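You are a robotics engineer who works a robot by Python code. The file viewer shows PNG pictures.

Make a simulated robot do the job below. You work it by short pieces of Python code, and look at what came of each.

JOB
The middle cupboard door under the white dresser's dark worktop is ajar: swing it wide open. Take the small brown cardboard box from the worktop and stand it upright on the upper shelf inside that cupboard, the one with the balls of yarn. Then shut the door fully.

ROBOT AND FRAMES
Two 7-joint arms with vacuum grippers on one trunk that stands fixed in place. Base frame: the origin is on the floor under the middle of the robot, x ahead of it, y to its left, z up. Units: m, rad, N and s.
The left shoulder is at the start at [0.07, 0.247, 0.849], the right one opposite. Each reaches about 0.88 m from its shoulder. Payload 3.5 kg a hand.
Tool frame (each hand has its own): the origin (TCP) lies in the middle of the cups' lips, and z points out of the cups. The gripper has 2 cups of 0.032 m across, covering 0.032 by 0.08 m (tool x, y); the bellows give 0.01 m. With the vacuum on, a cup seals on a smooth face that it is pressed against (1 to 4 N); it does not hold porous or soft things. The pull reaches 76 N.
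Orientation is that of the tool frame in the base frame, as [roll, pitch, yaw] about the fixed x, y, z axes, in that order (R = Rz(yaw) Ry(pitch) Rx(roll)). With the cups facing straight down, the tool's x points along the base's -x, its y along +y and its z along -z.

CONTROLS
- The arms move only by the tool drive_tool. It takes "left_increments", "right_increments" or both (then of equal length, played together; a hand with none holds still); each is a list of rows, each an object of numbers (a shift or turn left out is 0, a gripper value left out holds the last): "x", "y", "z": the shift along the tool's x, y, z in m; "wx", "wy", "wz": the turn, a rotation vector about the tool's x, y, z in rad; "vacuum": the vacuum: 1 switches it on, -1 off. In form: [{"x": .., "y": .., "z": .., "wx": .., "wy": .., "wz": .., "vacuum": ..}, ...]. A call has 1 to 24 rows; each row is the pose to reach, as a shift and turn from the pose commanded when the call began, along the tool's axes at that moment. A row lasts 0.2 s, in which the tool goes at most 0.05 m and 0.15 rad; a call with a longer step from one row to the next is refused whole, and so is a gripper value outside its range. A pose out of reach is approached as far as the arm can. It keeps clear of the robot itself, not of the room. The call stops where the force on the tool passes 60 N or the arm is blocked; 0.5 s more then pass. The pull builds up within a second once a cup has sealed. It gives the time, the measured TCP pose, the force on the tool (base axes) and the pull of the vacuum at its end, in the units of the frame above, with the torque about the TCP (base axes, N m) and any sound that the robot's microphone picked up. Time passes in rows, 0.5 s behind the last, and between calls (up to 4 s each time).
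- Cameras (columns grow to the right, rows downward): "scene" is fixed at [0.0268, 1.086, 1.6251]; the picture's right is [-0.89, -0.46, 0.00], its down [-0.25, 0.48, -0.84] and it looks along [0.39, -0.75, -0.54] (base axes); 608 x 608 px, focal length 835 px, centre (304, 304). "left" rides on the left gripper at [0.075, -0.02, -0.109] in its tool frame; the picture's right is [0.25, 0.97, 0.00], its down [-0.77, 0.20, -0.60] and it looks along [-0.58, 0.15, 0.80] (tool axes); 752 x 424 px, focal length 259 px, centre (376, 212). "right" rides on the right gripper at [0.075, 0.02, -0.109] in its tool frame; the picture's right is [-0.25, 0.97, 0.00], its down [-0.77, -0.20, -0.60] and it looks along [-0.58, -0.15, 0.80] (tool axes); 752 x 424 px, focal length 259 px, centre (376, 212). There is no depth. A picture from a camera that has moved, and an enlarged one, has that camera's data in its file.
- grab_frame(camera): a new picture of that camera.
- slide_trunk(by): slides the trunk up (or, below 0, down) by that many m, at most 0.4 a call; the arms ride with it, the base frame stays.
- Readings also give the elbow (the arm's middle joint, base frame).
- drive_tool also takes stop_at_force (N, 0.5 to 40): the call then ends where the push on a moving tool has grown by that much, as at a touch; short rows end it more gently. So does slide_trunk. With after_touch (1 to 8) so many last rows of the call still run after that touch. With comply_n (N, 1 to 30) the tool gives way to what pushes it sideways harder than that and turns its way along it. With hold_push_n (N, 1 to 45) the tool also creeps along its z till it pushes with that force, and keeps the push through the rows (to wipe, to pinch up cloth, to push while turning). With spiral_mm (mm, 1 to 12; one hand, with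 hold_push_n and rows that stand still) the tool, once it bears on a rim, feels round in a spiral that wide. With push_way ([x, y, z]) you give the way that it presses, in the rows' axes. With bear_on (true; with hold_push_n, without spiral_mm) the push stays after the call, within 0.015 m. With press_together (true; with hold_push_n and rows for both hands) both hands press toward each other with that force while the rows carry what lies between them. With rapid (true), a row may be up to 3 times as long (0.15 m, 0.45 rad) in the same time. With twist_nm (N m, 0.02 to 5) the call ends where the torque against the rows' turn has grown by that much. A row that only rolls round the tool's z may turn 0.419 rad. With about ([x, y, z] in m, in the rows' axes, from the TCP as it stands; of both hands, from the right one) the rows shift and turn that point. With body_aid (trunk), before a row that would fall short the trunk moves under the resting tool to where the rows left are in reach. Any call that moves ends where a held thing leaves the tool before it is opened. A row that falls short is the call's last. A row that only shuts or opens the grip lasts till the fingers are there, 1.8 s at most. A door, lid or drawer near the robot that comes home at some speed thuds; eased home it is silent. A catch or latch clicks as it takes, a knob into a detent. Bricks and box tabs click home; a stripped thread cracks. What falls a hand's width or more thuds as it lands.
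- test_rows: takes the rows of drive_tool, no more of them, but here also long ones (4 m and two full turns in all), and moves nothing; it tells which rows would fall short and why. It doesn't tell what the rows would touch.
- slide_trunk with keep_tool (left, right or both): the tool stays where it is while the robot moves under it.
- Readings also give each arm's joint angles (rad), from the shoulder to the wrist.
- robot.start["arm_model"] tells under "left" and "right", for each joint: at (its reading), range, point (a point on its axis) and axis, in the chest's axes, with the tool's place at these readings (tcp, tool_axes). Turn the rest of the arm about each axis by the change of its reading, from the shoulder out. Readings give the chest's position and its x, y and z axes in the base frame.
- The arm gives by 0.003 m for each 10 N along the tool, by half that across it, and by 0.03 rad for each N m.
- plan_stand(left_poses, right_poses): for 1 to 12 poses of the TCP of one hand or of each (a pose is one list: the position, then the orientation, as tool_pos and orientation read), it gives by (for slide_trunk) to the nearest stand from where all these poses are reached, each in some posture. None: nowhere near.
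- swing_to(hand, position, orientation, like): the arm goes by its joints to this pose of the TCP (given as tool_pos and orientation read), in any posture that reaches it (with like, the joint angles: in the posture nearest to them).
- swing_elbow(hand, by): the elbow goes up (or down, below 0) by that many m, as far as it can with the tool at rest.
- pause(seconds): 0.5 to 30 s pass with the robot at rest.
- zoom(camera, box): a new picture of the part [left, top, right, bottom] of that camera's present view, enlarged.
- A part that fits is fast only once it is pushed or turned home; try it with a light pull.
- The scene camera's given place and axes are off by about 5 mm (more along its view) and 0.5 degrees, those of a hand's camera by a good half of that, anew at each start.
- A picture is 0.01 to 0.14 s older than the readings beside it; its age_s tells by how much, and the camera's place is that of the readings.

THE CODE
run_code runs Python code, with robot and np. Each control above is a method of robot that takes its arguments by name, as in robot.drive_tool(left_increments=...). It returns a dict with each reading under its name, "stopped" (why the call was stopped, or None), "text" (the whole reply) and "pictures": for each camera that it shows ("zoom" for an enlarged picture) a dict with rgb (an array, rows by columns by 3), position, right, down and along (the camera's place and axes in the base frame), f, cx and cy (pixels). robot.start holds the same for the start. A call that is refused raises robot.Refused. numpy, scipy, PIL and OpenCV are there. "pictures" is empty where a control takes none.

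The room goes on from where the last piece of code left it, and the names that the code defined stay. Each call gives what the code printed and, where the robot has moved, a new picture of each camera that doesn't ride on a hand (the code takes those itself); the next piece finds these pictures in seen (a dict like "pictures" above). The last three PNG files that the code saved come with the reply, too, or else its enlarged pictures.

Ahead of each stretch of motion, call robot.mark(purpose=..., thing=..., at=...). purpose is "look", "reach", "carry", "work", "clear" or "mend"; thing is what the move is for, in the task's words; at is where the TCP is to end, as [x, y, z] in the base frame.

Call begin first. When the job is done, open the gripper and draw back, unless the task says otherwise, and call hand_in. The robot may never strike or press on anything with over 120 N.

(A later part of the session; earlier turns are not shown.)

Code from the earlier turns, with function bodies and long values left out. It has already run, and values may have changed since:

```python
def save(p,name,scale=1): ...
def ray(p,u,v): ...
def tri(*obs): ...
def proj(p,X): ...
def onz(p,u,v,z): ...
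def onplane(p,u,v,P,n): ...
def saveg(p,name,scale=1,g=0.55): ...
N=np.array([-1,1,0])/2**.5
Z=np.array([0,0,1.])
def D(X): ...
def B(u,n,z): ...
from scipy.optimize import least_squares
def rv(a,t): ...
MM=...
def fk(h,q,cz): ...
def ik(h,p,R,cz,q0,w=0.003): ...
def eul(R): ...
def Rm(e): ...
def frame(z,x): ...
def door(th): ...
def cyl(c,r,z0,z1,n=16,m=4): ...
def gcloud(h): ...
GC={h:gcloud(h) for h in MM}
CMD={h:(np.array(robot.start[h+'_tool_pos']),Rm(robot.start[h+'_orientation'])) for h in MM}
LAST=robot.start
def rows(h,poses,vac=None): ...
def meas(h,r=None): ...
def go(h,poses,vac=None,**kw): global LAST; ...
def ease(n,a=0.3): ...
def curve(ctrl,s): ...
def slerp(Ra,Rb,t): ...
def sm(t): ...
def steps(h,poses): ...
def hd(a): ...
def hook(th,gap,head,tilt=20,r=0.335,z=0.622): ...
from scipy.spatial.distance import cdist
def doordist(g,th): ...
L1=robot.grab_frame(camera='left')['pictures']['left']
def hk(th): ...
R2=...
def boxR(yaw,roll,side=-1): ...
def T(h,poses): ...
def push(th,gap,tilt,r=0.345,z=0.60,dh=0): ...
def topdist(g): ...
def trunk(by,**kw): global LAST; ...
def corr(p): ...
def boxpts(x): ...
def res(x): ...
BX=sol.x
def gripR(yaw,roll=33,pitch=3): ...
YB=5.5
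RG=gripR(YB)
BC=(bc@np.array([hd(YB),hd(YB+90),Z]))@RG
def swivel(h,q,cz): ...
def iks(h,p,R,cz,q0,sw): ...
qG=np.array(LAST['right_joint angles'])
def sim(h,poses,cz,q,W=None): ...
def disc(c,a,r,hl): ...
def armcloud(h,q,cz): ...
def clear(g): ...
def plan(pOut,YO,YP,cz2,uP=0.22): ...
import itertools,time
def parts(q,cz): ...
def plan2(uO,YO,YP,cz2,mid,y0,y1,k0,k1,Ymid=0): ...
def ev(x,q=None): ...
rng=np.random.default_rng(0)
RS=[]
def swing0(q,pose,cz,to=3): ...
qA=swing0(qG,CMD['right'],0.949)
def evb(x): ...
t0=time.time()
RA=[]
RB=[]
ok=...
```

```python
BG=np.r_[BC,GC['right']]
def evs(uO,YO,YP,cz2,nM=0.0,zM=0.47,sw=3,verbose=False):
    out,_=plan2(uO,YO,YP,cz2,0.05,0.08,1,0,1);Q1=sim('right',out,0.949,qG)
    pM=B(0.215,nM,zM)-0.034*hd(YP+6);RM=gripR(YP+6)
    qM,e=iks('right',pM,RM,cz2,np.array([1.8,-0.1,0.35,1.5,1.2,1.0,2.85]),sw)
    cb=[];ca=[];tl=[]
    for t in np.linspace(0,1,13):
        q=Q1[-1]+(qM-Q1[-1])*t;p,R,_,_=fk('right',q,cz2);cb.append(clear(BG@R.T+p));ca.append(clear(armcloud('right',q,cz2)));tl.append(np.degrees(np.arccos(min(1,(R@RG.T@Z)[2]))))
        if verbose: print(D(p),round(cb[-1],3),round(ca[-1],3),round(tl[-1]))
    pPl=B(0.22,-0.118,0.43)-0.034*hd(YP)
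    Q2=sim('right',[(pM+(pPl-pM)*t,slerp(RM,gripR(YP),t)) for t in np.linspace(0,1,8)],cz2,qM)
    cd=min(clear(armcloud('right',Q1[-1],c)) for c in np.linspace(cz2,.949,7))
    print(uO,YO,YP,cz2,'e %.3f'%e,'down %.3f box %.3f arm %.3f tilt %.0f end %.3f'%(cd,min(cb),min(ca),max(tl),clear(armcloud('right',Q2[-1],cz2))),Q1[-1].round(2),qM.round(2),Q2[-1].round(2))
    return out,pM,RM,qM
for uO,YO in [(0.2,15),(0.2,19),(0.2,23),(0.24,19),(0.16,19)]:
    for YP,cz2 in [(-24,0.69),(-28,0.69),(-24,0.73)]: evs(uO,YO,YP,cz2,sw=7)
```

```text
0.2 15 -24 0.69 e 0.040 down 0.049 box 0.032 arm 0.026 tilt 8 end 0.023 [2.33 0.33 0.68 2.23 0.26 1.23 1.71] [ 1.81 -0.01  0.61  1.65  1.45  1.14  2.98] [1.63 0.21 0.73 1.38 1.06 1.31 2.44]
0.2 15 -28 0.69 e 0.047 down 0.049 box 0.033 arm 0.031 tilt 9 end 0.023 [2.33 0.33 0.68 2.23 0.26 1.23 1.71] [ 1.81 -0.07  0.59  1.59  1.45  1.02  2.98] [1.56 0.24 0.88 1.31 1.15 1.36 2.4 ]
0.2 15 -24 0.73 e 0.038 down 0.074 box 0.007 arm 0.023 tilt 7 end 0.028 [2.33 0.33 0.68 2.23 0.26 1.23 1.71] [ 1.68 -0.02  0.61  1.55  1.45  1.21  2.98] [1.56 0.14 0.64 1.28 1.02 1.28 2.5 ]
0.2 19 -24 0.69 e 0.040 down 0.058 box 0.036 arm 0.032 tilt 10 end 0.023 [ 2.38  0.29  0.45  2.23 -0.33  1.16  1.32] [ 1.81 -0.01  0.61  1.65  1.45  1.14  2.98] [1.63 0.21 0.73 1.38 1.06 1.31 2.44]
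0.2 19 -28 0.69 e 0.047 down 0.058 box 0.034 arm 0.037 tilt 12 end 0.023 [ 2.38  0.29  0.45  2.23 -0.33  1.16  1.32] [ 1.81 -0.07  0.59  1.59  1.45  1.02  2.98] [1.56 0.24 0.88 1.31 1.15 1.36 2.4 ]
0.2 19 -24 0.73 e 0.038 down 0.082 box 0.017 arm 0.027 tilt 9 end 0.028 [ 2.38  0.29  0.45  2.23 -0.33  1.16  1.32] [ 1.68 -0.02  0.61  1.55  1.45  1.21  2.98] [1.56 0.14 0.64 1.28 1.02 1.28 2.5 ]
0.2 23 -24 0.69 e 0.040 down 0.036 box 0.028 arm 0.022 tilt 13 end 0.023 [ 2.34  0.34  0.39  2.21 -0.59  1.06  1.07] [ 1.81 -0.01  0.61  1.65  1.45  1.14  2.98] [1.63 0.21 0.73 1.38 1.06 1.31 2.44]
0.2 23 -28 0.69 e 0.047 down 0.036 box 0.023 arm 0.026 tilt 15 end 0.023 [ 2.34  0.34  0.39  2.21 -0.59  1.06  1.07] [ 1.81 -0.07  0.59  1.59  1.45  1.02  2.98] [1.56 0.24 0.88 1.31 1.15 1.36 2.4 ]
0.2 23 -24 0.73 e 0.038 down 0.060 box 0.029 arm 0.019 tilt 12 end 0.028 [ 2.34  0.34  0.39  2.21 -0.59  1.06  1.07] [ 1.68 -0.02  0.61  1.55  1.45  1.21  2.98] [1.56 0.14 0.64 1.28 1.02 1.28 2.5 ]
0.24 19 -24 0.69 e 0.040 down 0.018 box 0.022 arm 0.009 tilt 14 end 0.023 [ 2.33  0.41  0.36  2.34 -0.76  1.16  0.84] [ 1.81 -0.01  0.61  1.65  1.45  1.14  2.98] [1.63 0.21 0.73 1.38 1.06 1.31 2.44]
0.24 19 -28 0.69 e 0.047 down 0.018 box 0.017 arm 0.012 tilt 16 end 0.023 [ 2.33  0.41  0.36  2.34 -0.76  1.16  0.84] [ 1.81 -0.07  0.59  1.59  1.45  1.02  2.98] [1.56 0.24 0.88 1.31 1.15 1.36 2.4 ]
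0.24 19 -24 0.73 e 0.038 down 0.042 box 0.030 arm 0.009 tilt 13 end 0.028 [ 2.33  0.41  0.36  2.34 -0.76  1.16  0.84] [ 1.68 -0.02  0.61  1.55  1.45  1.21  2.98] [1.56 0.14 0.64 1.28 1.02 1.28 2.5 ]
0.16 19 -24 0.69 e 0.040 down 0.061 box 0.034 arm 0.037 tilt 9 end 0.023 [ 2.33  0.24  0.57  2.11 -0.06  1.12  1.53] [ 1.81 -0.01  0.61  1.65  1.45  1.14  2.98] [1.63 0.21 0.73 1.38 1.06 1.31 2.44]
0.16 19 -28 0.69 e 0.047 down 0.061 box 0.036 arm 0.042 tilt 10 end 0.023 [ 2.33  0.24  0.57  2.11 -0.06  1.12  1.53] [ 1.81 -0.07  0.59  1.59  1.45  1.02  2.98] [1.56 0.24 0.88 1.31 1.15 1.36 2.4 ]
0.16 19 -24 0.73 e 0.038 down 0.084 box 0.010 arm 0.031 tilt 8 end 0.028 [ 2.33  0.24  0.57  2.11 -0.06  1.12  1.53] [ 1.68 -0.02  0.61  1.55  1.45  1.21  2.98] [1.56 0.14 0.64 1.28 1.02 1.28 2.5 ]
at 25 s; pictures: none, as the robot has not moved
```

```python
rgR=MM['right']['rg']
def plan3(uO,YO,cz2,uM,nM,YM,YP,k0):
    out,_=plan2(uO,YO,YP,cz2,0.05,0.08,1,0,1)
    p1=out[-1][0]+(cz2-0.949)*Z;pM=B(uM,nM,0.465)-0.034*hd(YM);s=ease(12,0.35)
    P=curve([p1,p1+[0,0,-0.75*(p1[2]-0.465)],pM],s)
    dn=[(p,gripR(YO+(YM-YO)*sm((t-k0)/(1-k0)))) for p,t in zip(P,s)]
    pPl=B(0.218,-0.115,0.44)-0.034*hd(YP);s=ease(10,0.35)
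    inn=[(pM+(pPl-pM)*t,gripR(YM+(YP-YM)*t*t)) for t in s]
    return out,dn,inn
def ev3(x):
    out,dn,inn=plan3(*x);cz2=x[2];Q1=sim('right',out,0.949,qG);Q2=sim('right',dn,cz2,Q1[-1]);qs=swing0(Q2[-1],dn[-1],cz2,6);Q3=sim('right',inn,cz2,qs);Q=np.array(Q1+Q2+Q3)
    mar=np.minimum(Q-rgR[:,0],rgR[:,1]-Q).min()
    c=[min(clear(armcloud('right',Q1[-1],c)) for c in np.linspace(cz2,.949,5)),min(clear(armcloud('right',q,cz2)) for q in Q2[2::3]),min(clear(armcloud('right',q,cz2)) for q in Q3[::3])]
    return round(float(min(c)),3),round(float(mar),2),np.round(c,3),[round(swivel('right',q,cz2)) for q in (Q2[-1],qs,Q3[-1])],Q2[-1].round(2),Q3[-1].round(2)
t0=time.time();RC=[]
while time.time()-t0<55:
    x=(rng.uniform(.14,.24),rng.uniform(11,22),rng.uniform(.645,.76),rng.uniform(.19,.24),rng.uniform(-.06,.04),rng.uniform(-10,10),rng.uniform(-28,-15),rng.uniform(0,.6))
    RC.append((x,ev3(x)))
ok=[r for r in RC if r[1][1]>0.04];print(len(RC),len(ok))
for x,e in sorted(ok,key=lambda r:-r[1][0])[:12]: print(np.round(x,2),e)
```

```text
274 128
[  0.14  13.27   0.68   0.22   0.01   8.88 -21.25   0.21] (0.036, 0.1, array([0.036, 0.039, 0.051]), [-9, -8, 10], array([ 2.03, -0.21, -0.06,  1.99, -0.  ,  1.48,  2.29]), array([1.76, 0.01, 0.42, 1.45, 1.15, 1.1 , 2.83]))
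[  0.14  12.57   0.68   0.19   0.03   6.43 -15.89   0.13] (0.033, 0.26, array([0.033, 0.035, 0.045]), [8, 6, 11], array([ 2.  , -0.04,  0.22,  1.95,  0.25,  1.46,  2.22]), array([1.8 , 0.07, 0.37, 1.52, 0.93, 1.2 , 2.66]))
[  0.15  16.71   0.67   0.23   0.03   7.46 -26.96   0.21] (0.03, 0.16, array([0.047, 0.054, 0.03 ]), [-4, 6, 28], array([ 2.05, -0.17, -0.06,  2.07, -0.31,  1.53,  1.97]), array([1.68, 0.13, 0.71, 1.36, 1.31, 1.2 , 2.68]))
[  0.2   11.76   0.75   0.21  -0.04  -2.19 -18.42   0.34] (0.025, 0.29, array([0.048, 0.025, 0.042]), [8, 6, 18], array([1.76, 0.01, 0.25, 1.67, 0.56, 1.41, 2.46]), array([1.59, 0.1 , 0.46, 1.33, 0.86, 1.26, 2.52]))
[  0.14  11.15   0.68   0.21  -0.06  -3.11 -15.94   0.31] (0.025, 0.4, array([0.029, 0.025, 0.025]), [13, 6, 18], array([1.95, 0.11, 0.26, 1.8 , 0.32, 1.36, 2.18]), array([1.78, 0.15, 0.45, 1.53, 0.84, 1.25, 2.48]))
[  0.17  14.11   0.76   0.2   -0.02  -0.54 -22.04   0.11] (0.021, 0.23, array([0.084, 0.021, 0.056]), [15, 6, 14], array([1.77, 0.06, 0.24, 1.72, 0.13, 1.46, 2.03]), array([1.56, 0.03, 0.46, 1.25, 1.05, 1.18, 2.69]))
[  0.2   12.08   0.71   0.2   -0.06  -9.42 -23.09   0.5 ] (0.019, 0.07, array([0.025, 0.019, 0.065]), [29, 6, 7], array([1.79, 0.22, 0.53, 1.69, 0.58, 1.41, 2.16]), array([ 1.66, -0.04,  0.38,  1.33,  1.18,  1.07,  2.88]))
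[  0.17  11.64   0.65   0.2   -0.05  -3.08 -18.13   0.12] (0.019, 0.39, array([0.019, 0.027, 0.019]), [16, 6, 20], array([2.01, 0.12, 0.32, 1.82, 0.39, 1.32, 2.19]), array([1.83, 0.16, 0.52, 1.55, 0.99, 1.22, 2.56]))
[  0.17  12.12   0.66   0.21   0.01   3.74 -26.47   0.25] (0.018, 0.18, array([0.02 , 0.026, 0.018]), [8, 6, 32], array([2.04, 0.01, 0.22, 1.97, 0.32, 1.44, 2.26]), array([1.68, 0.18, 0.77, 1.38, 1.29, 1.25, 2.6 ]))
[  0.2   18.55   0.7    0.21  -0.02   0.08 -24.97   0.01] (0.017, 0.29, array([0.066, 0.017, 0.032]), [20, 6, 27], array([ 1.87,  0.14,  0.11,  1.83, -0.73,  1.42,  1.27]), array([1.63, 0.14, 0.68, 1.34, 1.18, 1.25, 2.6 ]))
[  0.18  12.47   0.67   0.22  -0.02  -1.2  -16.46   0.06] (0.015, 0.09, array([0.016, 0.015, 0.047]), [15, 6, 1], array([1.98, 0.12, 0.32, 1.91, 0.44, 1.43, 2.25]), array([ 1.82, -0.05,  0.25,  1.52,  1.01,  1.1 ,  2.87]))
[  0.16  16.01   0.73   0.2   -0.03  -3.26 -27.25   0.4 ] (0.012, 0.06, array([0.076, 0.012, 0.066]), [25, 6, 9], array([ 1.81,  0.17,  0.31,  1.77, -0.13,  1.45,  1.68]), array([ 1.59, -0.05,  0.44,  1.21,  1.24,  1.04,  2.87]))
at 25 s; pictures: none, as the robot has not moved
```

```python
def plan_in(p1,YO,uM,nM,zM,k0,k1,YP,n=20):
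    pPl=B(0.218,-0.115,0.445)-0.034*hd(YP);s=ease(n,0.3)
    P=curve([p1,p1+[0,0,-0.7*(p1[2]-zM)],B(uM,nM,zM),pPl],s)
    tt=np.arange(1,n+1)/n
    return [(p,gripR(YO+(YP-YO)*sm((t-k0)/(k1-k0)))) for p,t in zip(P,tt)]
def ev4(x):
    uO,YO,cz2,uM,nM,zM,k0,k1,YP=x
    out,_=plan2(uO,YO,YP,cz2,0.05,0.08,1,0,1);inn=plan_in(out[-1][0]+(cz2-.949)*Z,YO,uM,nM,zM,k0,k1,YP)
    Q1=sim('right',out,0.949,qG);Q2=sim('right',inn,cz2,Q1[-1]);Q=np.array(Q1+Q2)
    mar=np.minimum(Q-rgR[:,0],rgR[:,1]-Q).min();st=np.abs(np.diff(Q,axis=0)).max()
    c=[min(clear(armcloud('right',Q1[-1],c)) for c in np.linspace(cz2,.949,5)),min(clear(armcloud('right',q,cz2)) for q in Q2[1::2]),0.02+min(clear(BG@R.T+p) for p,R in inn[1:12:2])]
    sc=min(c)-max(0,0.15-mar)*0.5-max(0,st-0.25)*0.1
    return round(float(sc),4),round(float(mar),2),round(float(st),2),np.round(c,3),[round(swivel('right',q,cz2)) for q in Q2[1::3]],Q2[-1].round(2)
lo=np.array([.12,10,.65,.12,-.08,.45,.2,.8,-30]);hi=np.array([.24,26,.76,.28,.08,.52,.65,1,-15])
mu=np.array([.15,15,.71,.22,.0,.46,.5,1,-21]);sg=(hi-lo)*.25;t0=time.time();best=None
while time.time()-t0<80:
    X=np.clip(mu+sg*rng.standard_normal((40,9)),lo,hi);E=[ev4(x) for x in X];i=np.argsort([-e[0] for e in E])[:8]
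    mu=X[i].mean(0);sg=0.5*sg+0.5*X[i].std(0)
    if best is None or E[i[0]][0]>best[1][0]: best=(X[i[0]],E[i[0]])
print(best);print(mu,ev4(mu))
```

```text
(array([  0.1941,  10.9572,   0.76  ,   0.1784,  -0.0274,   0.4789,
         0.5112,   0.9835, -15.6122]), (0.0447, 0.15, 0.21, array([0.054, 0.045, 0.05 ]), [46, 35, 11, -7, -2, 8, 13], array([1.62, 0.08, 0.37, 1.36, 0.77, 1.26, 2.52])))
[  0.1947  11.0032   0.7596   0.1776  -0.0209   0.4757   0.513    0.9859
 -15.5273] (0.0448, 0.16, 0.21, array([0.054, 0.045, 0.051]), [46, 35, 12, -7, -2, 7, 13], array([1.62, 0.07, 0.37, 1.36, 0.77, 1.26, 2.53]))
at 25 s; pictures: none, as the robot has not moved
```

```python
XB=mu.copy()
out,_=plan2(XB[0],XB[1],XB[8],XB[2],0.05,0.08,1,0,1)
t=T('right',out);print(t,steps('right',out),sim('right',out,0.949,qG)[-1])
if t.startswith('every'):
    robot.mark(purpose='carry',thing='small brown cardboard box',at=(B(0.218,-0.115,0.427)-0.034*hd(-16)).tolist())
    go('right',out)
    Z16=robot.zoom(camera='right',box=[180,40,580,270])['pictures']['zoom'];saveg(Z16,'z16.png',2,0.6)
    qO=np.array(LAST['right_joint angles']);print(swivel('right',qO,.949),[round(clear(armcloud('right',qO,c)),3) for c in np.linspace(0.70,.95,6)])
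```

```text
every row is in reach (np.float64(0.025896483504219258), 0.009681524964246301) [2.127  0.3354 1.0449 2.1879 1.08   1.2681 2.2125]
time: 29.7
left_tool_pos: [0.6615, 0.2702, 0.8781]
left_orientation: [-2.893, 0.003, 2.256]
left_ft_force: [-0.1, 0.2, -0.8]
left_torque: [-0.02, 0.0, -0.01]
left_pull: 0.1
left_joint angles: [2.161, 0.098, 0.213, 0.86, 0.702, -1.477, -1.518]
left_elbow: [0.3812, 0.2744, 1.1226]
right_tool_pos: [0.5931, -0.0774, 0.9093]
right_orientation: [1.629, -0.576, 1.734]
right_ft_force: [-0.4, -0.1, -1.0]
right_torque: [0.02, -0.03, 0.0]
right_pull: 75.9
right_joint angles: [2.149, 0.309, 1.018, 2.192, 1.103, 1.265, 2.274]
right_elbow: [0.3719, -0.3315, 1.1262]
right joints allow a turn about the tool's z of: [4.538, -1.92]
trunk travel left (down, up): [-0.445, 0.395]
chest position: [0.0002, 0.001, 0.9495]
chest axes: [[1.0, 0.0, -0.0003], [0.0, 1.0, 0.0003], [0.0003, -0.0003, 1.0]]
err [-0.0015  0.0006 -0.0007] [ 0.0015 -0.0033  0.0028]
43.656873527030214 [np.float64(0.019), np.float64(0.057), np.float64(0.095), np.float64(0.136), np.float64(0.166), np.float64(0.175)]
at 30 s; pictures: scene, z16.png
```

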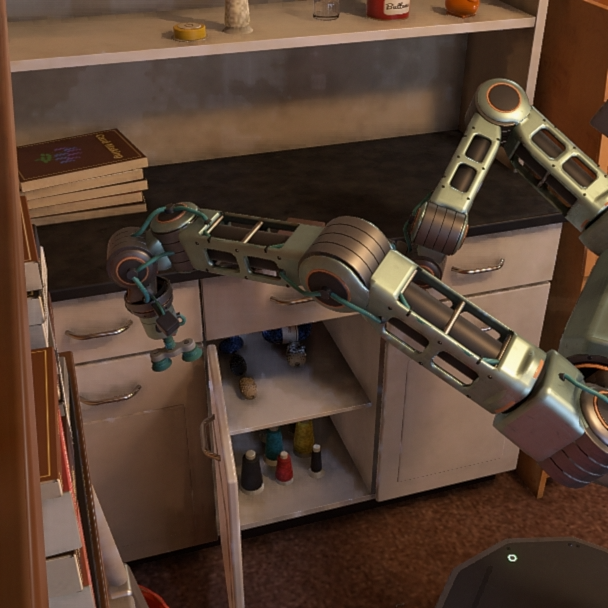

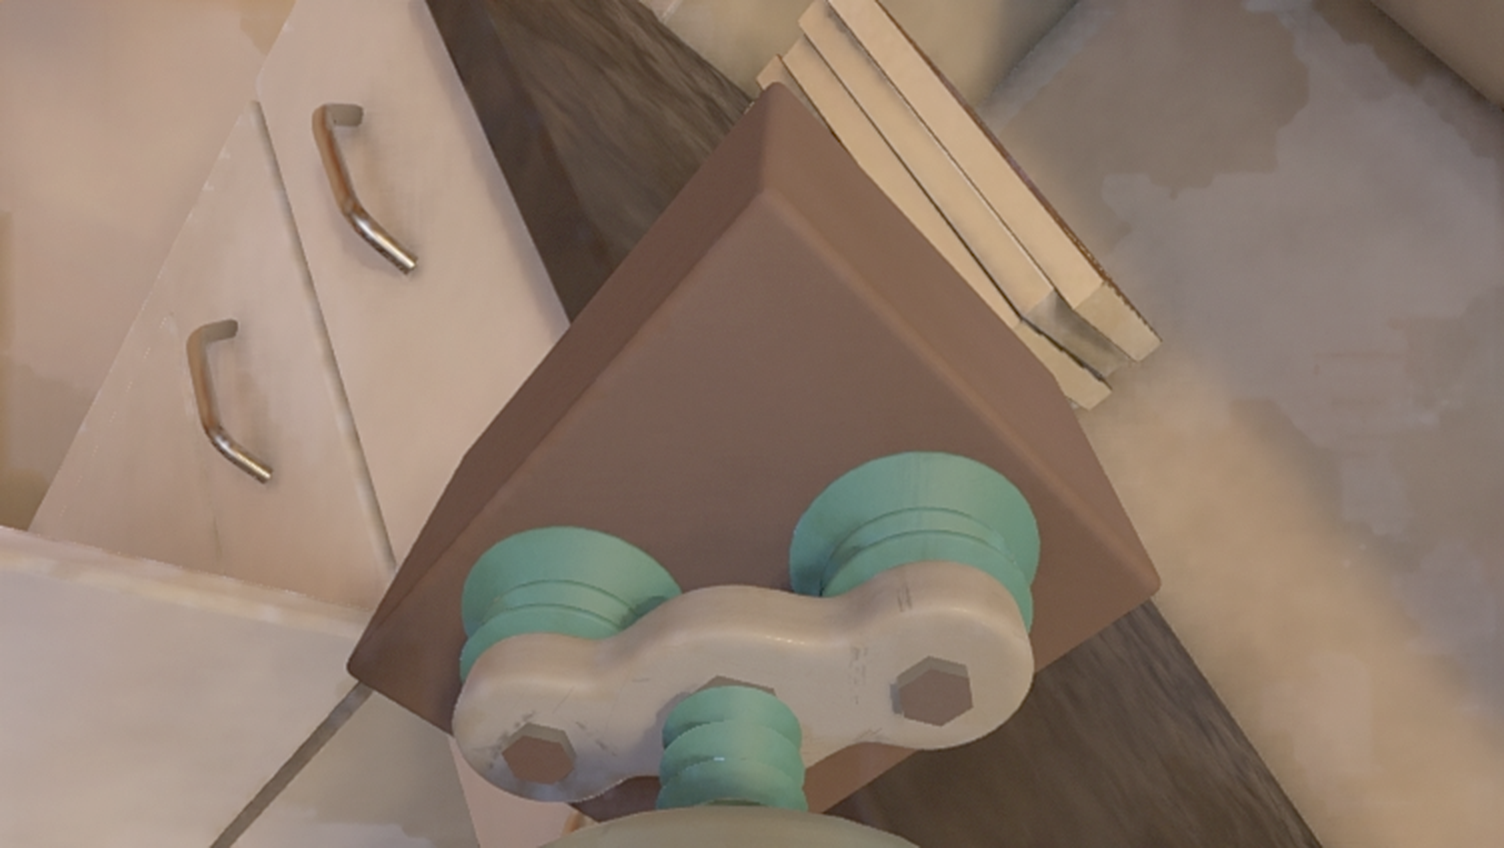

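```python
p,R=meas('right');b0=boxpts([0,0,0,BX[3],BX[4],-0.05,0.0421])
o16={'TL':(771,186),'TR':(1166,586),'BL':(342,669),'TLb':(778,76),'TRb':(1057,376),'BLb':(464,456)}
def r2(x): return np.concatenate([proj(Z16,p+x[:3]+Rm(x[3:])@b0[k])-np.array(v)/2 for k,v in o16.items()])
s2=least_squares(r2,[0,0,0,0,0,0.19]);print('box in hand',s2.x[:3],np.degrees(s2.x[3:]),s2.fun.round(1))
cz2=0.76
inn=plan_in(CMD['right'][0]+(cz2-0.9495)*Z,XB[1],*XB[3:])
Q2=sim('right',inn,cz2,qO)
for (p,R),q in zip(inn,Q2): print(D(p),q.round(2),round(swivel('right',q,cz2)),parts(q,cz2),round(clear(BG@R.T+p),3))
t=T('right',[(p+(0.9495-cz2)*Z,R) for p,R in inn]);print(t)
if t.startswith('every') and min(min(parts(q,cz2)) for q in Q2)>0.035:
    trunk(cz2-0.9495)
    p1=CMD['right'][0];pts=np.array([p1]+[p for p,R in inn[1:12]]);Ls=np.r_[0,np.cumsum(np.linalg.norm(np.diff(pts,axis=0),axis=1))]
    dn=[(np.array([np.interp(t*Ls[-1],Ls,pts[:,i]) for i in range(3)]),slerp(CMD['right'][1],inn[11][1],sm((t-.8)/.2))) for t in ease(15,0.3)]
    go('right',dn)
    qM=np.array(LAST['right_joint angles']);print(swivel('right',qM,cz2),parts(qM,cz2))
    R5=robot.grab_frame(camera='right')['pictures']['right'];saveg(R5,'r5.png',2,0.6)
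    L5=robot.grab_frame(camera='left')['pictures']['left'];saveg(L5,'l5.png',2,0.6)
```

```text
box in hand [-0.0014 -0.0032  0.0006] [ 0.1748  0.3329 10.3148] [-0.4 -0.6  0.7  0.8  1.2  0.1 -1.  -0.1 -0.7  1.   0.  -1.2]
[0.1947 0.1367 0.7191] [2.15 0.31 1.01 2.19 1.09 1.26 2.27] 43 [0.064, 0.182, 0.175, 0.077, 0.077] 0.035
[0.1947 0.1366 0.7129] [2.14 0.3  1.   2.18 1.09 1.28 2.27] 43 [0.059, 0.182, 0.175, 0.074, 0.074] 0.033
[0.1946 0.136  0.7005] [2.11 0.29 0.98 2.18 1.07 1.31 2.27] 43 [0.052, 0.181, 0.175, 0.071, 0.069] 0.032
[0.1945 0.1339 0.6821] [2.1  0.26 0.91 2.17 1.01 1.35 2.28] 40 [0.05, 0.181, 0.175, 0.073, 0.069] 0.031
[0.1941 0.1295 0.6594] [2.11 0.2  0.8  2.15 0.93 1.38 2.31] 34 [0.059, 0.176, 0.176, 0.083, 0.079] 0.038
[0.1935 0.122  0.6349] [2.11 0.11 0.67 2.11 0.85 1.4  2.38] 27 [0.071, 0.171, 0.176, 0.098, 0.092] 0.053
[0.193  0.1117 0.6108] [2.1  0.02 0.55 2.07 0.78 1.42 2.45] 19 [0.085, 0.166, 0.168, 0.113, 0.106] 0.043
[0.1925 0.0989 0.588 ] [ 2.08 -0.07  0.43  2.02  0.71  1.42  2.52] 12 [0.096, 0.162, 0.155, 0.126, 0.118] 0.039
[0.1923 0.0838 0.5666] [ 2.04 -0.15  0.31  1.96  0.65  1.42  2.59] 5 [0.106, 0.159, 0.14, 0.138, 0.129] 0.048
[0.1925 0.0668 0.5468] [ 2.   -0.21  0.2   1.9   0.59  1.41  2.64] -2 [0.114, 0.157, 0.123, 0.146, 0.137] 0.065
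[0.1934 0.0482 0.5285] [ 1.94 -0.25  0.11  1.84  0.54  1.4   2.68] -7 [0.117, 0.147, 0.106, 0.15, 0.138] 0.084
[0.1951 0.0282 0.5117] [ 1.89 -0.24  0.07  1.77  0.53  1.38  2.68] -8 [0.108, 0.138, 0.092, 0.143, 0.13] 0.083
[0.1979 0.0072 0.4963] [ 1.84 -0.19  0.08  1.7   0.55  1.35  2.66] -6 [0.093, 0.13, 0.081, 0.13, 0.118] 0.067
[ 0.2021 -0.0145  0.4823] [ 1.79 -0.14  0.11  1.62  0.58  1.32  2.64] -3 [0.076, 0.122, 0.071, 0.116, 0.103] 0.053
[ 0.2081 -0.0361  0.4698] [ 1.74 -0.09  0.16  1.55  0.62  1.29  2.62] 0 [0.062, 0.111, 0.061, 0.105, 0.094] 0.041
[ 0.2157 -0.0554  0.4596] [ 1.7  -0.04  0.2   1.48  0.67  1.27  2.6 ] 3 [0.053, 0.102, 0.053, 0.099, 0.089] 0.031
[ 0.2236 -0.0703  0.4522] [1.66 0.   0.26 1.42 0.71 1.25 2.59] 6 [0.05, 0.096, 0.047, 0.089, 0.081] 0.023
[ 0.2302 -0.0799  0.4476] [1.64 0.03 0.31 1.38 0.76 1.24 2.58] 9 [0.052, 0.092, 0.045, 0.08, 0.075] 0.019
[ 0.2339 -0.0844  0.4455] [1.62 0.05 0.34 1.36 0.79 1.24 2.57] 11 [0.05, 0.091, 0.045, 0.074, 0.072] 0.016
[ 0.2347 -0.0854  0.445 ] [1.62 0.06 0.35 1.36 0.8  1.24 2.57] 11 [0.049, 0.091, 0.045, 0.073, 0.071] 0.016
every row is in reach
time: 32.6
left_tool_pos: [0.6615, 0.2704, 0.6908]
left_orientation: [-2.893, 0.003, 2.256]
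left_ft_force: [-0.8, 0.7, 0.0]
left_torque: [-0.01, 0.04, -0.02]
left_pull: 0.0
left_joint angles: [2.161, 0.096, 0.211, 0.859, 0.698, -1.48, -1.515]
left_elbow: [0.3841, 0.2748, 0.9341]
right_tool_pos: [0.5937, -0.0781, 0.7201]
right_orientation: [1.63, -0.577, 1.732]
right_ft_force: [-1.0, -0.4, -1.8]
right_torque: [0.0, 0.01, -0.02]
right_pull: 75.4
right_joint angles: [2.143, 0.309, 1.026, 2.192, 1.124, 1.267, 2.285]
right_elbow: [0.3728, -0.3262, 0.9377]
trunk travel left (down, up): [-0.255, 0.585]
chest position: [0.0004, -0.0, 0.7596]
chest axes: [[1.0, 0.0, -0.0003], [0.0, 1.0, 0.0001], [0.0003, -0.0001, 1.0]]
time: 35.9
left_tool_pos: [0.6618, 0.2701, 0.6887]
left_orientation: [-2.893, 0.003, 2.256]
left_ft_force: [-0.2, -0.5, -0.3]
left_torque: [0.0, -0.03, 0.0]
left_pull: 0.1
left_joint angles: [2.161, 0.098, 0.213, 0.86, 0.698, -1.477, -1.515]
left_elbow: [0.3841, 0.2748, 0.9341]
right_tool_pos: [0.6698, -0.152, 0.5101]
right_orientation: [1.634, -0.578, 1.691]
right_ft_force: [1.0, 0.3, -1.1]
right_torque: [0.03, 0.03, -0.04]
right_pull: 75.2
right_joint angles: [1.901, -0.204, 0.077, 1.782, 0.375, 1.396, 2.513]
right_elbow: [0.412, -0.174, 0.843]
right joints allow a turn about the tool's z of: [3.665, -6.283]
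trunk travel left (down, up): [-0.255, 0.585]
chest position: [0.0006, 0.0004, 0.7613]
chest axes: [[1.0, 0.0, -0.0003], [0.0, 1.0, 0.0001], [0.0003, -0.0001, 1.0]]
err [-0.0013  0.003  -0.0016] [0.0028 0.001  0.0038]
-5.045503442189214 [0.099, 0.127, 0.095, 0.135, 0.121]
at 36 s; pictures: scene, r5.png, l5.png
```

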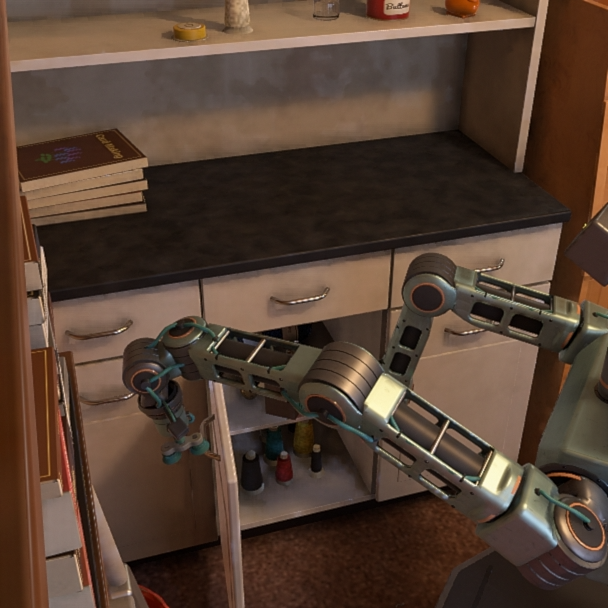

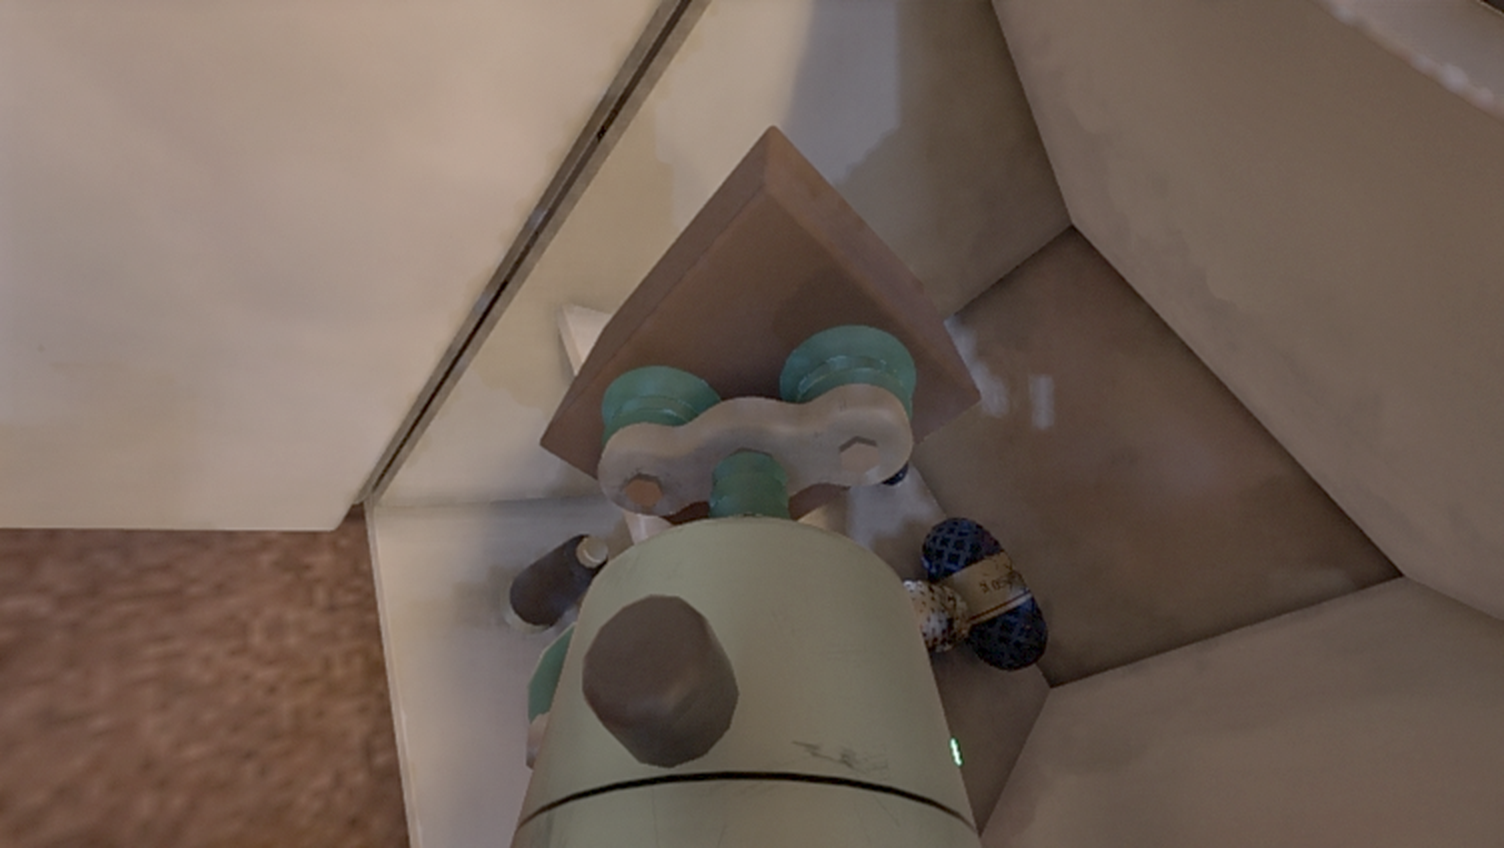

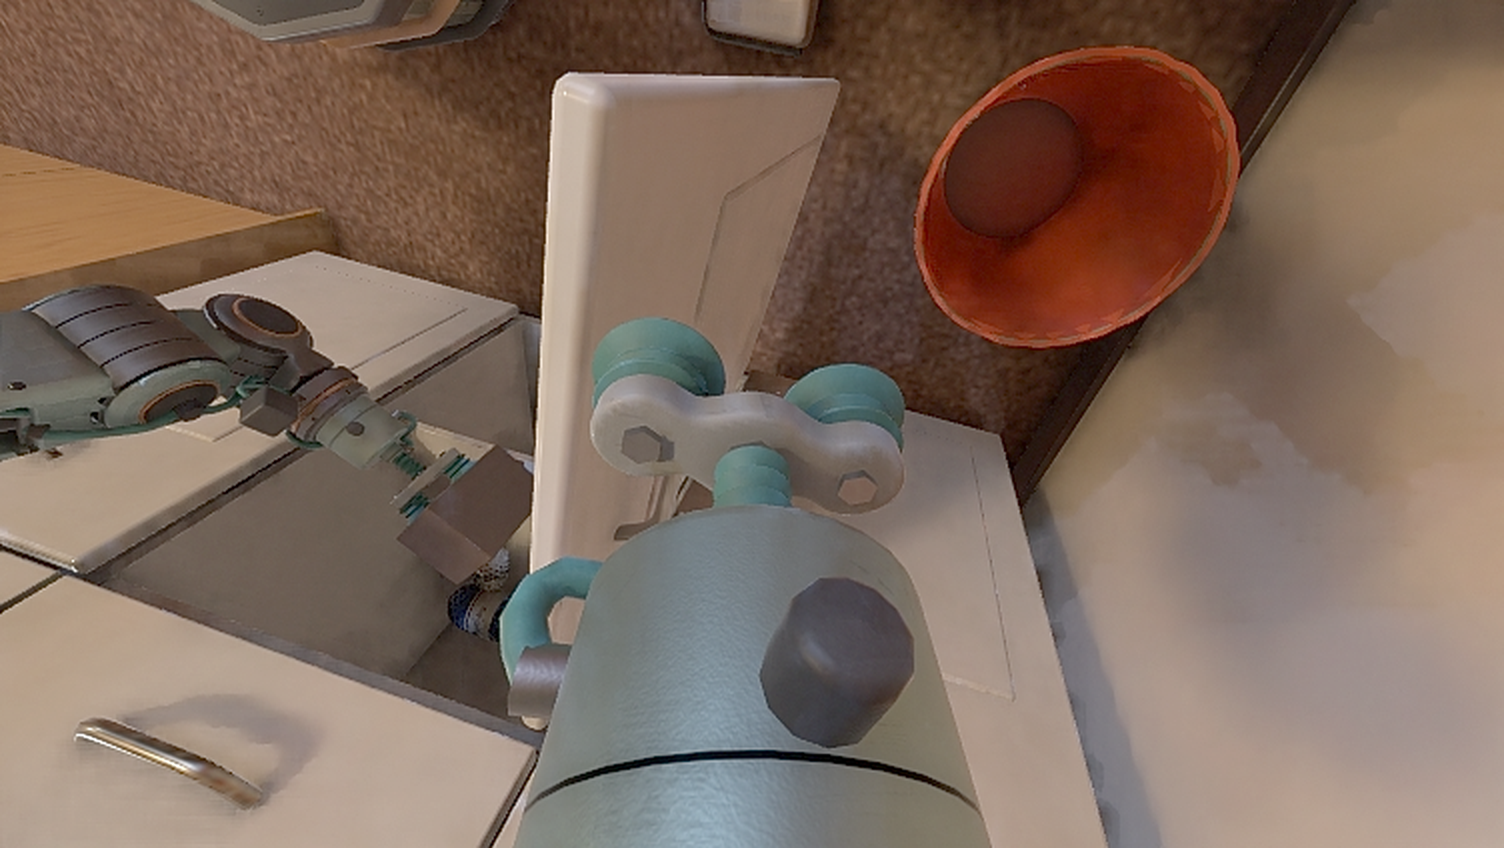

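```python
a=tri((L1,981/2,519/2),(R2,973/2,489/2),(R5,566/2,306/2));print('shelf front left',a,D(a[0]))
YP=-16.5;cz2=0.761
pPl=B(0.218,-0.115,0.447)-0.034*hd(YP);p1,R1_=CMD['right'];s=ease(11,0.35)
P=curve([p1,B(0.205,-0.045,0.465),pPl],s)
ins=[(p,slerp(R1_,gripR(YP),sm(t))) for p,t in zip(P,np.arange(1,12)/11)]
Q3=sim('right',ins+[(pPl-0.025*Z,gripR(YP))],cz2,qM)
yarn=np.array([B(0.124,-0.148,0.4),B(0.124,-0.17,0.4),B(0.262,-0.237,0.4)])
for (p,R),q in zip(ins+[(pPl-0.02*Z,gripR(YP))],Q3): print(D(p),q.round(2),parts(q,cz2),round(cdist(BG@R.T+p,yarn).min()-0.024,3))
t=T('right',ins);print(t)
if t.startswith('every') and min(min(parts(q,cz2)) for q in Q3)>0.025 and a[0][2]<0.39:
    r=go('right',ins)
    if not r['stopped']:
        r=go('right',[(pPl-0.002*k*Z,gripR(YP)) for k in range(1,17)],stop_at_force=3)
    R6=robot.grab_frame(camera='right')['pictures']['right'];saveg(R6,'r6.png',2,0.6)
    L6=robot.zoom(camera='left',box=[70,150,330,330])['pictures']['zoom'];saveg(L6,'l6.png',2,0.6)
```

```text
shelf front left (array([ 0.8314, -0.0835,  0.3886]), [0.0015, 0.0032, 0.0038]) [ 0.0312 -0.0346  0.3886]
[0.1953 0.0266 0.5107] [ 1.89 -0.19  0.09  1.77  0.39  1.39  2.5 ] [0.094, 0.125, 0.093, 0.131, 0.117] 0.102
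[0.1963 0.02   0.5065] [ 1.88 -0.15  0.12  1.75  0.41  1.38  2.48] [0.084, 0.123, 0.092, 0.122, 0.108] 0.095
[0.1983 0.0082 0.499 ] [ 1.85 -0.11  0.16  1.71  0.44  1.37  2.46] [0.07, 0.119, 0.087, 0.111, 0.097] 0.083
[ 0.2013 -0.0067  0.4899] [ 1.81 -0.06  0.2   1.66  0.47  1.35  2.44] [0.055, 0.114, 0.081, 0.1, 0.084] 0.071
[ 0.2052 -0.0218  0.4808] [ 1.77 -0.01  0.25  1.61  0.52  1.34  2.41] [0.042, 0.106, 0.076, 0.089, 0.074] 0.062
[ 0.2099 -0.037   0.472 ] [1.73 0.03 0.31 1.55 0.56 1.33 2.39] [0.033, 0.099, 0.071, 0.082, 0.07] 0.051
[ 0.2157 -0.052   0.4637] [1.69 0.07 0.35 1.5  0.59 1.32 2.37] [0.034, 0.092, 0.065, 0.07, 0.071] 0.043
[ 0.2226 -0.0664  0.456 ] [1.66 0.1  0.39 1.45 0.62 1.31 2.36] [0.037, 0.084, 0.058, 0.061, 0.066] 0.03
[ 0.2291 -0.0776  0.4505] [1.63 0.13 0.42 1.41 0.64 1.3  2.35] [0.034, 0.078, 0.052, 0.055, 0.059] 0.025
[ 0.2332 -0.0837  0.4476] [1.62 0.14 0.44 1.38 0.66 1.3  2.34] [0.031, 0.074, 0.05, 0.052, 0.055] 0.026
[ 0.2342 -0.0851  0.447 ] [1.61 0.15 0.46 1.38 0.67 1.3  2.34] [0.03, 0.074, 0.05, 0.05, 0.054] 0.026
[ 0.2342 -0.0851  0.427 ] [1.55 0.12 0.43 1.31 0.64 1.29 2.34] [0.03, 0.074, 0.05, 0.056, 0.06] 0.031
every row is in reach
time: 38.4
left_tool_pos: [0.6617, 0.2701, 0.6888]
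left_orientation: [-2.893, 0.003, 2.256]
left_ft_force: [-0.4, 0.0, 0.2]
left_torque: [-0.01, -0.01, -0.01]
left_pull: 0.0
left_joint angles: [2.159, 0.099, 0.216, 0.864, 0.7, -1.471, -1.515]
left_elbow: [0.3826, 0.2766, 0.9359]
right_tool_pos: [0.7225, -0.2627, 0.4453]
right_orientation: [1.635, -0.576, 1.25]
right_ft_force: [0.9, 0.1, -1.6]
right_torque: [0.01, -0.03, -0.02]
right_pull: 75.4
right_joint angles: [1.607, 0.155, 0.459, 1.381, 0.649, 1.307, 2.318]
right_elbow: [0.4279, -0.2899, 0.7464]
right joints allow a turn about the tool's z of: [3.665, -6.283]
trunk travel left (down, up): [-0.255, 0.585]
chest position: [0.0005, 0.0012, 0.763]
chest axes: [[1.0, 0.0, -0.0002], [0.0, 1.0, 0.0001], [0.0002, -0.0001, 1.0]]
err [-0.0011  0.0001 -0.0017] [0.0014 0.0011 0.0021]
time: 41.4
left_tool_pos: [0.6617, 0.2702, 0.6888]
left_orientation: [-2.893, 0.005, 2.256]
left_ft_force: [0.2, 0.2, -0.3]
left_torque: [0.02, 0.0, 0.01]
left_pull: 0.0
left_joint angles: [2.159, 0.099, 0.216, 0.864, 0.7, -1.471, -1.515]
left_elbow: [0.3836, 0.2769, 0.9365]
right_tool_pos: [0.7216, -0.2613, 0.4261]
right_orientation: [1.63, -0.577, 1.253]
right_ft_force: [0.5, -0.1, 0.9]
right_torque: [-0.02, -0.13, -0.07]
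right_pull: 75.5
right_joint angles: [1.557, 0.136, 0.442, 1.325, 0.616, 1.309, 2.309]
right_elbow: [0.4251, -0.2816, 0.73]
right joints allow a turn about the tool's z of: [3.665, -6.283]
trunk travel left (down, up): [-0.259, 0.581]
chest position: [0.0004, 0.0013, 0.763]
chest axes: [[1.0, 0.0, 0.0], [0.0, 1.0, -0.0001], [0.0, 0.0001, 1.0]]
stopped in row 12 (right hand): the force on the tool changed by as much as was asked; the commanded pose now lies on the row's line, as far along as the tool got
err [-0.002   0.0015  0.0111] [ 0.001  -0.0032  0.0024]
at 41 s; pictures: scene, r6.png, l6.png
```

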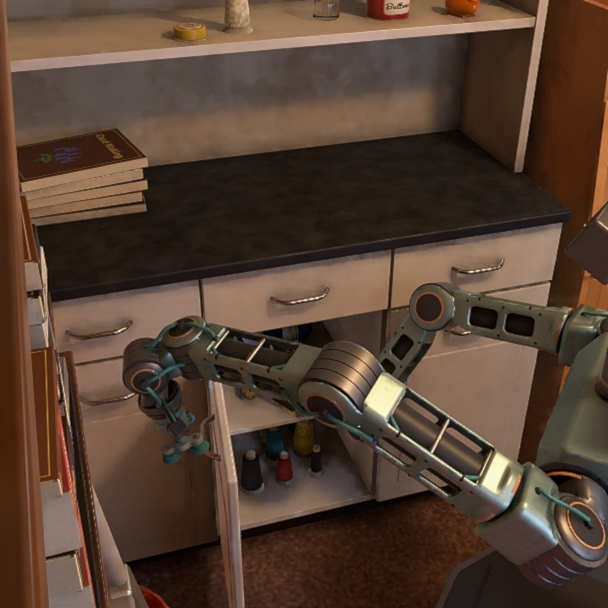

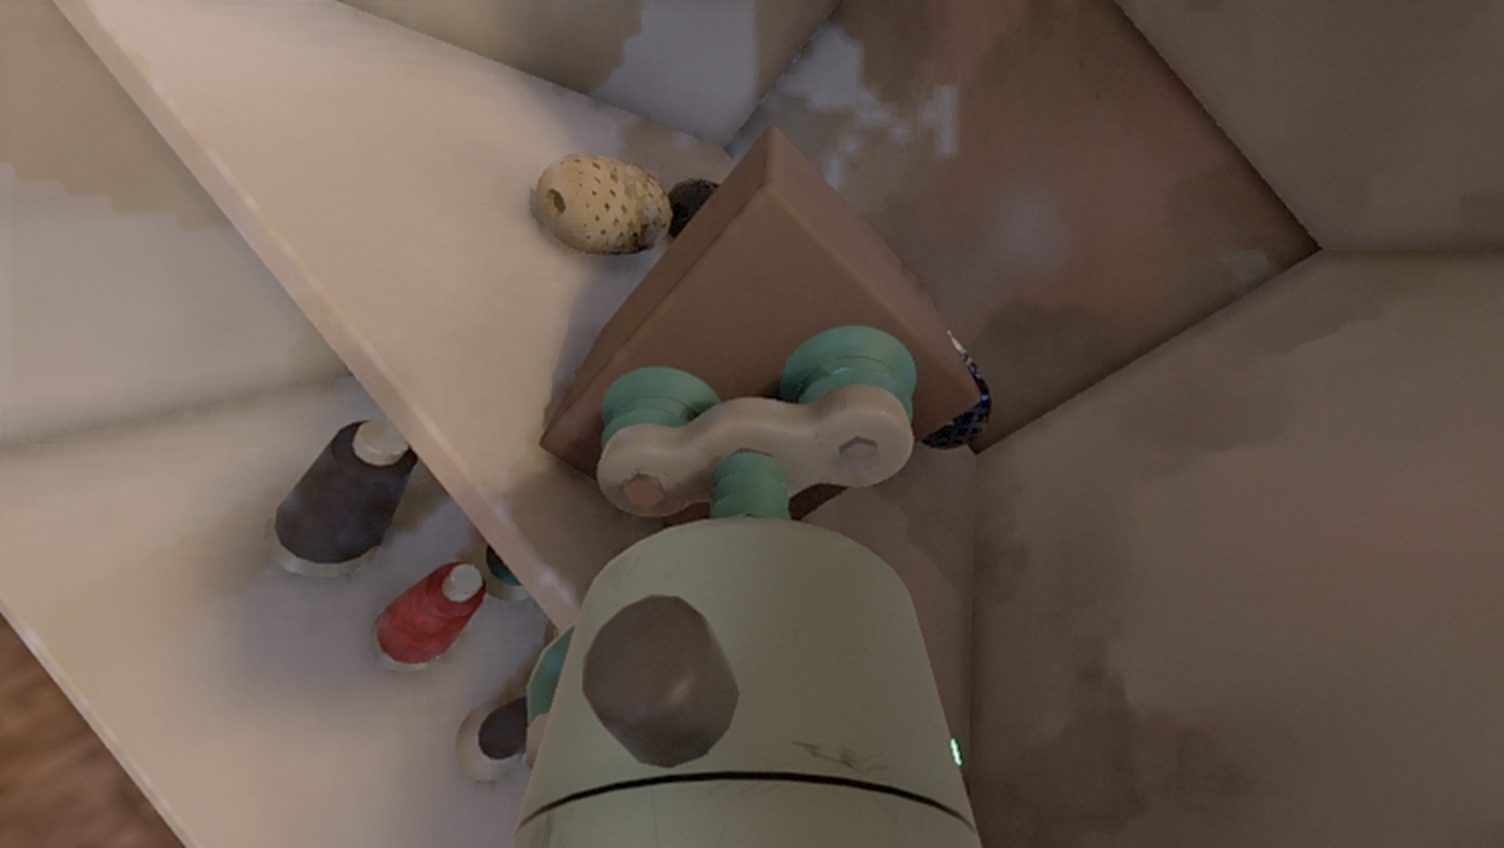

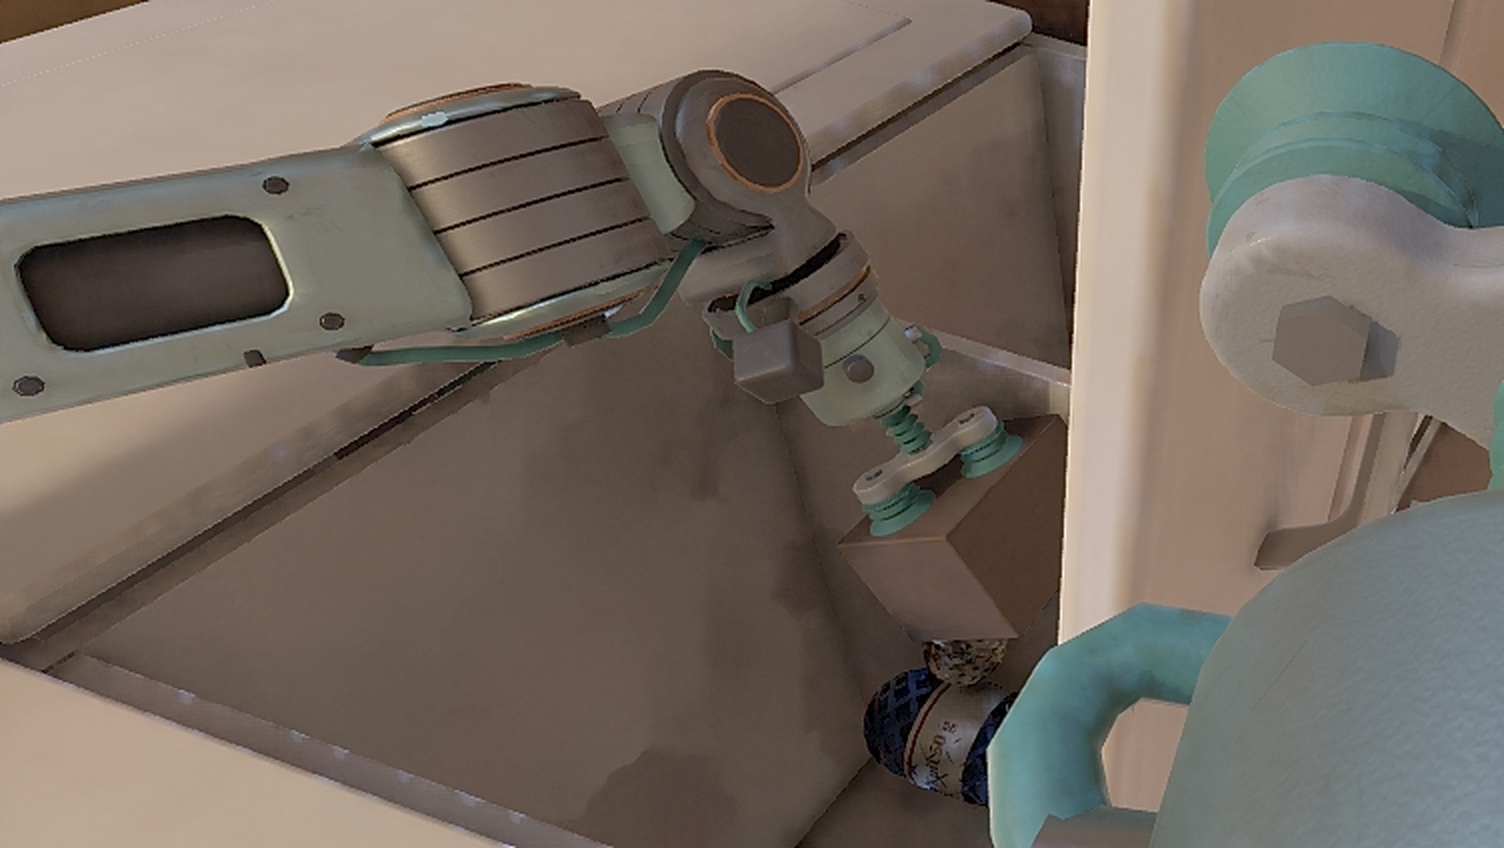

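```python
cz2=0.763;qP=np.array(LAST['right_joint angles']);qL=np.array(LAST['left_joint angles'])
X=onz(L5,612/2,92/2,0.657);print('door',D(X),np.degrees(np.arctan2(D(X)[1],D(X)[0])))
THO=96.2
def closing(tiltE,zE=0.605,thE=2.5,n=24):
    p0,Rs=CMD['left'];thS=THO+np.degrees(0.024/0.345);o=[]
    for t,tt in zip(ease(n,0.33),np.arange(1,n+1)/n):
        th=thS+(thE-thS)*t
        o.append(push(th,0,14+(tiltE-14)*sm((t-0.02)/0.98),r=0.345-0.01*t,z=zE))
    return o
for tE in (50,70,90):
    cl=closing(tE,thE=-1.5);QL=sim('left',[push(THO,0.02,14,z=0.64)]+cl,cz2,qL)
    print(tE,QL[-1].round(2),fk('left',QL[-1],cz2)[0]-cl[-1][0],round(min(clear(armcloud('left',q,cz2)) for q in QL),3),max(armcloud('left',q,cz2)[:,1].max() for q in QL),round(min(np.minimum(np.array(QL)-MM['left']['rg'][:,0],MM['left']['rg'][:,1]-np.array(QL)).ravel()),2))
def retract(pK,pitch,yaw,n=19):
    p1,R1_=CMD['right'];s=ease(n,0.3)
    P=curve([p1,p1-0.07*hd(YP)+0.008*Z,np.array([0.5,-0.205,0.45]),pK],s)
    return [(p,slerp(R1_,gripR(yaw,33,pitch),np.interp(t,[0,.15,.3,1],[0,0,.1,1]))) for p,t in zip(P,s)]
gl=[np.r_[armcloud('left',q,cz2),GC['left']@R.T+p] for q,(p,R) in list(zip(QL[1:],cl))[12::2]]
for pK,pitch,yaw in [((0.36,-0.28,0.48),80,0),((0.35,-0.30,0.55),85,0),((0.34,-0.31,0.62),88,0),((0.34,-0.30,0.55),88,20)]:
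    rt=retract(np.array(pK),pitch,yaw);QR=sim('right',rt,cz2,qP);g=np.r_[armcloud('right',QR[-1],cz2),GC['right']@rt[-1][1].T+rt[-1][0]]
    print(pK,pitch,yaw,QR[-1].round(2),fk('right',QR[-1],cz2)[2][3],[round(float(clear(armcloud('right',q,cz2))),3) for q in QR[::2]],'hand',round(min(clear(GC['right']@R.T+p) for p,R in rt[6:]),3),'door',round(min(doordist(g,a) for a in range(0,60,5)),3),'left',round(min(cdist(g,x).min() for x in gl),3),steps('right',rt),T('right',rt))
```

```text
door [-0.043   0.3946  0.657 ] 96.21856597107909
50 [ 1.8  -0.25  1.33  1.29  0.74  0.34  0.77] [0. 0. 0.] 0.112 0.4741231338525838 0.16
70 [ 1.55 -0.12  1.4   1.42  0.31  0.73  0.33] [0. 0. 0.] 0.13 0.49461736192118544 0.28
90 [ 1.23 -0.12  1.42  1.33 -0.43  0.65 -0.38] [ 0. -0. -0.] 0.148 0.5134391789683359 0.28
(0.36, -0.28, 0.48) 80 0 [ 0.27  0.78  2.52  2.51 -0.99  2.01 -1.06] [ 0.1647 -0.4836  0.5112] [0.025, 0.01, 0.0, 0.0, 0.0, 0.023, 0.033, 0.01, 0.0, 0.0] hand 0.044 door 0.048 left 0.003 (np.float64(0.026932508927945624), 0.1265344379353584) right hand would fall short: row 15, 16, 17, 18, 19 (row 15: joint 3, 6 at its end (1 is at the shoulder); short by 0.015 m and 0.07 rad; another posture of the arm reaches the last pose; with body_aid the robot looks for a place from which the rows are in reach)
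(0.35, -0.3, 0.55) 85 0 [ 0.7   0.99  2.42  2.51 -1.1   2.01 -1.07] [ 0.2244 -0.5345  0.6153] [0.025, 0.008, 0.0, 0.0, 0.0, 0.017, 0.004, 0.0, 0.0, 0.0] hand 0.042 door 0.057 left 0.01 (np.float64(0.02929789758060949), 0.13438592434903487) right hand would fall short: row 14, 15, 16, 17, 18, 19 (row 14: joint 4, 6 at its end (1 is at the shoulder); short by 0.03 m and 0.14 rad; the last pose is in reach with the trunk moved by 0.05 m; with body_aid the robot looks for a place from which the rows are in reach)
(0.34, -0.31, 0.62) 88 0 [ 2.97  0.06  2.45  2.51 -0.22  2.01 -1.6 ] [ 0.1085 -0.2468  1.1196] [0.024, 0.007, 0.0, 0.0, 0.0, 0.0, 0.0, 0.0, 0.0, 0.207] hand 0.04 door 0.089 left 0.075 (np.float64(0.032365519675599884), 0.13910567140588193) right hand would fall short: row 12, 13, 14, 15, 16, 17, 18, 19 (row 12: joint 4 at its end (1 is at the shoulder); short by 0.007 m and 0.035 rad; another posture of the arm reaches the last pose; with body_aid the robot looks for a place from which the rows are in reach)
(0.34, -0.3, 0.55) 88 20 [ 0.77  1.04  2.38  2.51 -1.12  2.01 -1.41] [ 0.2263 -0.543   0.6356] [0.024, 0.008, 0.0, 0.0, 0.0, 0.014, 0.001, 0.0, 0.0, 0.0] hand 0.043 door 0.076 left 0.019 (np.float64(0.02992437417959426), 0.14684606940204495) right hand would fall short: row 14, 15, 16, 17, 18, 19 (row 14: joint 4, 5, 6 at its end (1 is at the shoulder); short by 0.031 m and 0.14 rad; the last pose is in reach with the trunk moved by -0.05 m; with body_aid the robot looks for a place from which the rows are in reach)
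at 41 s; pictures: scene
```

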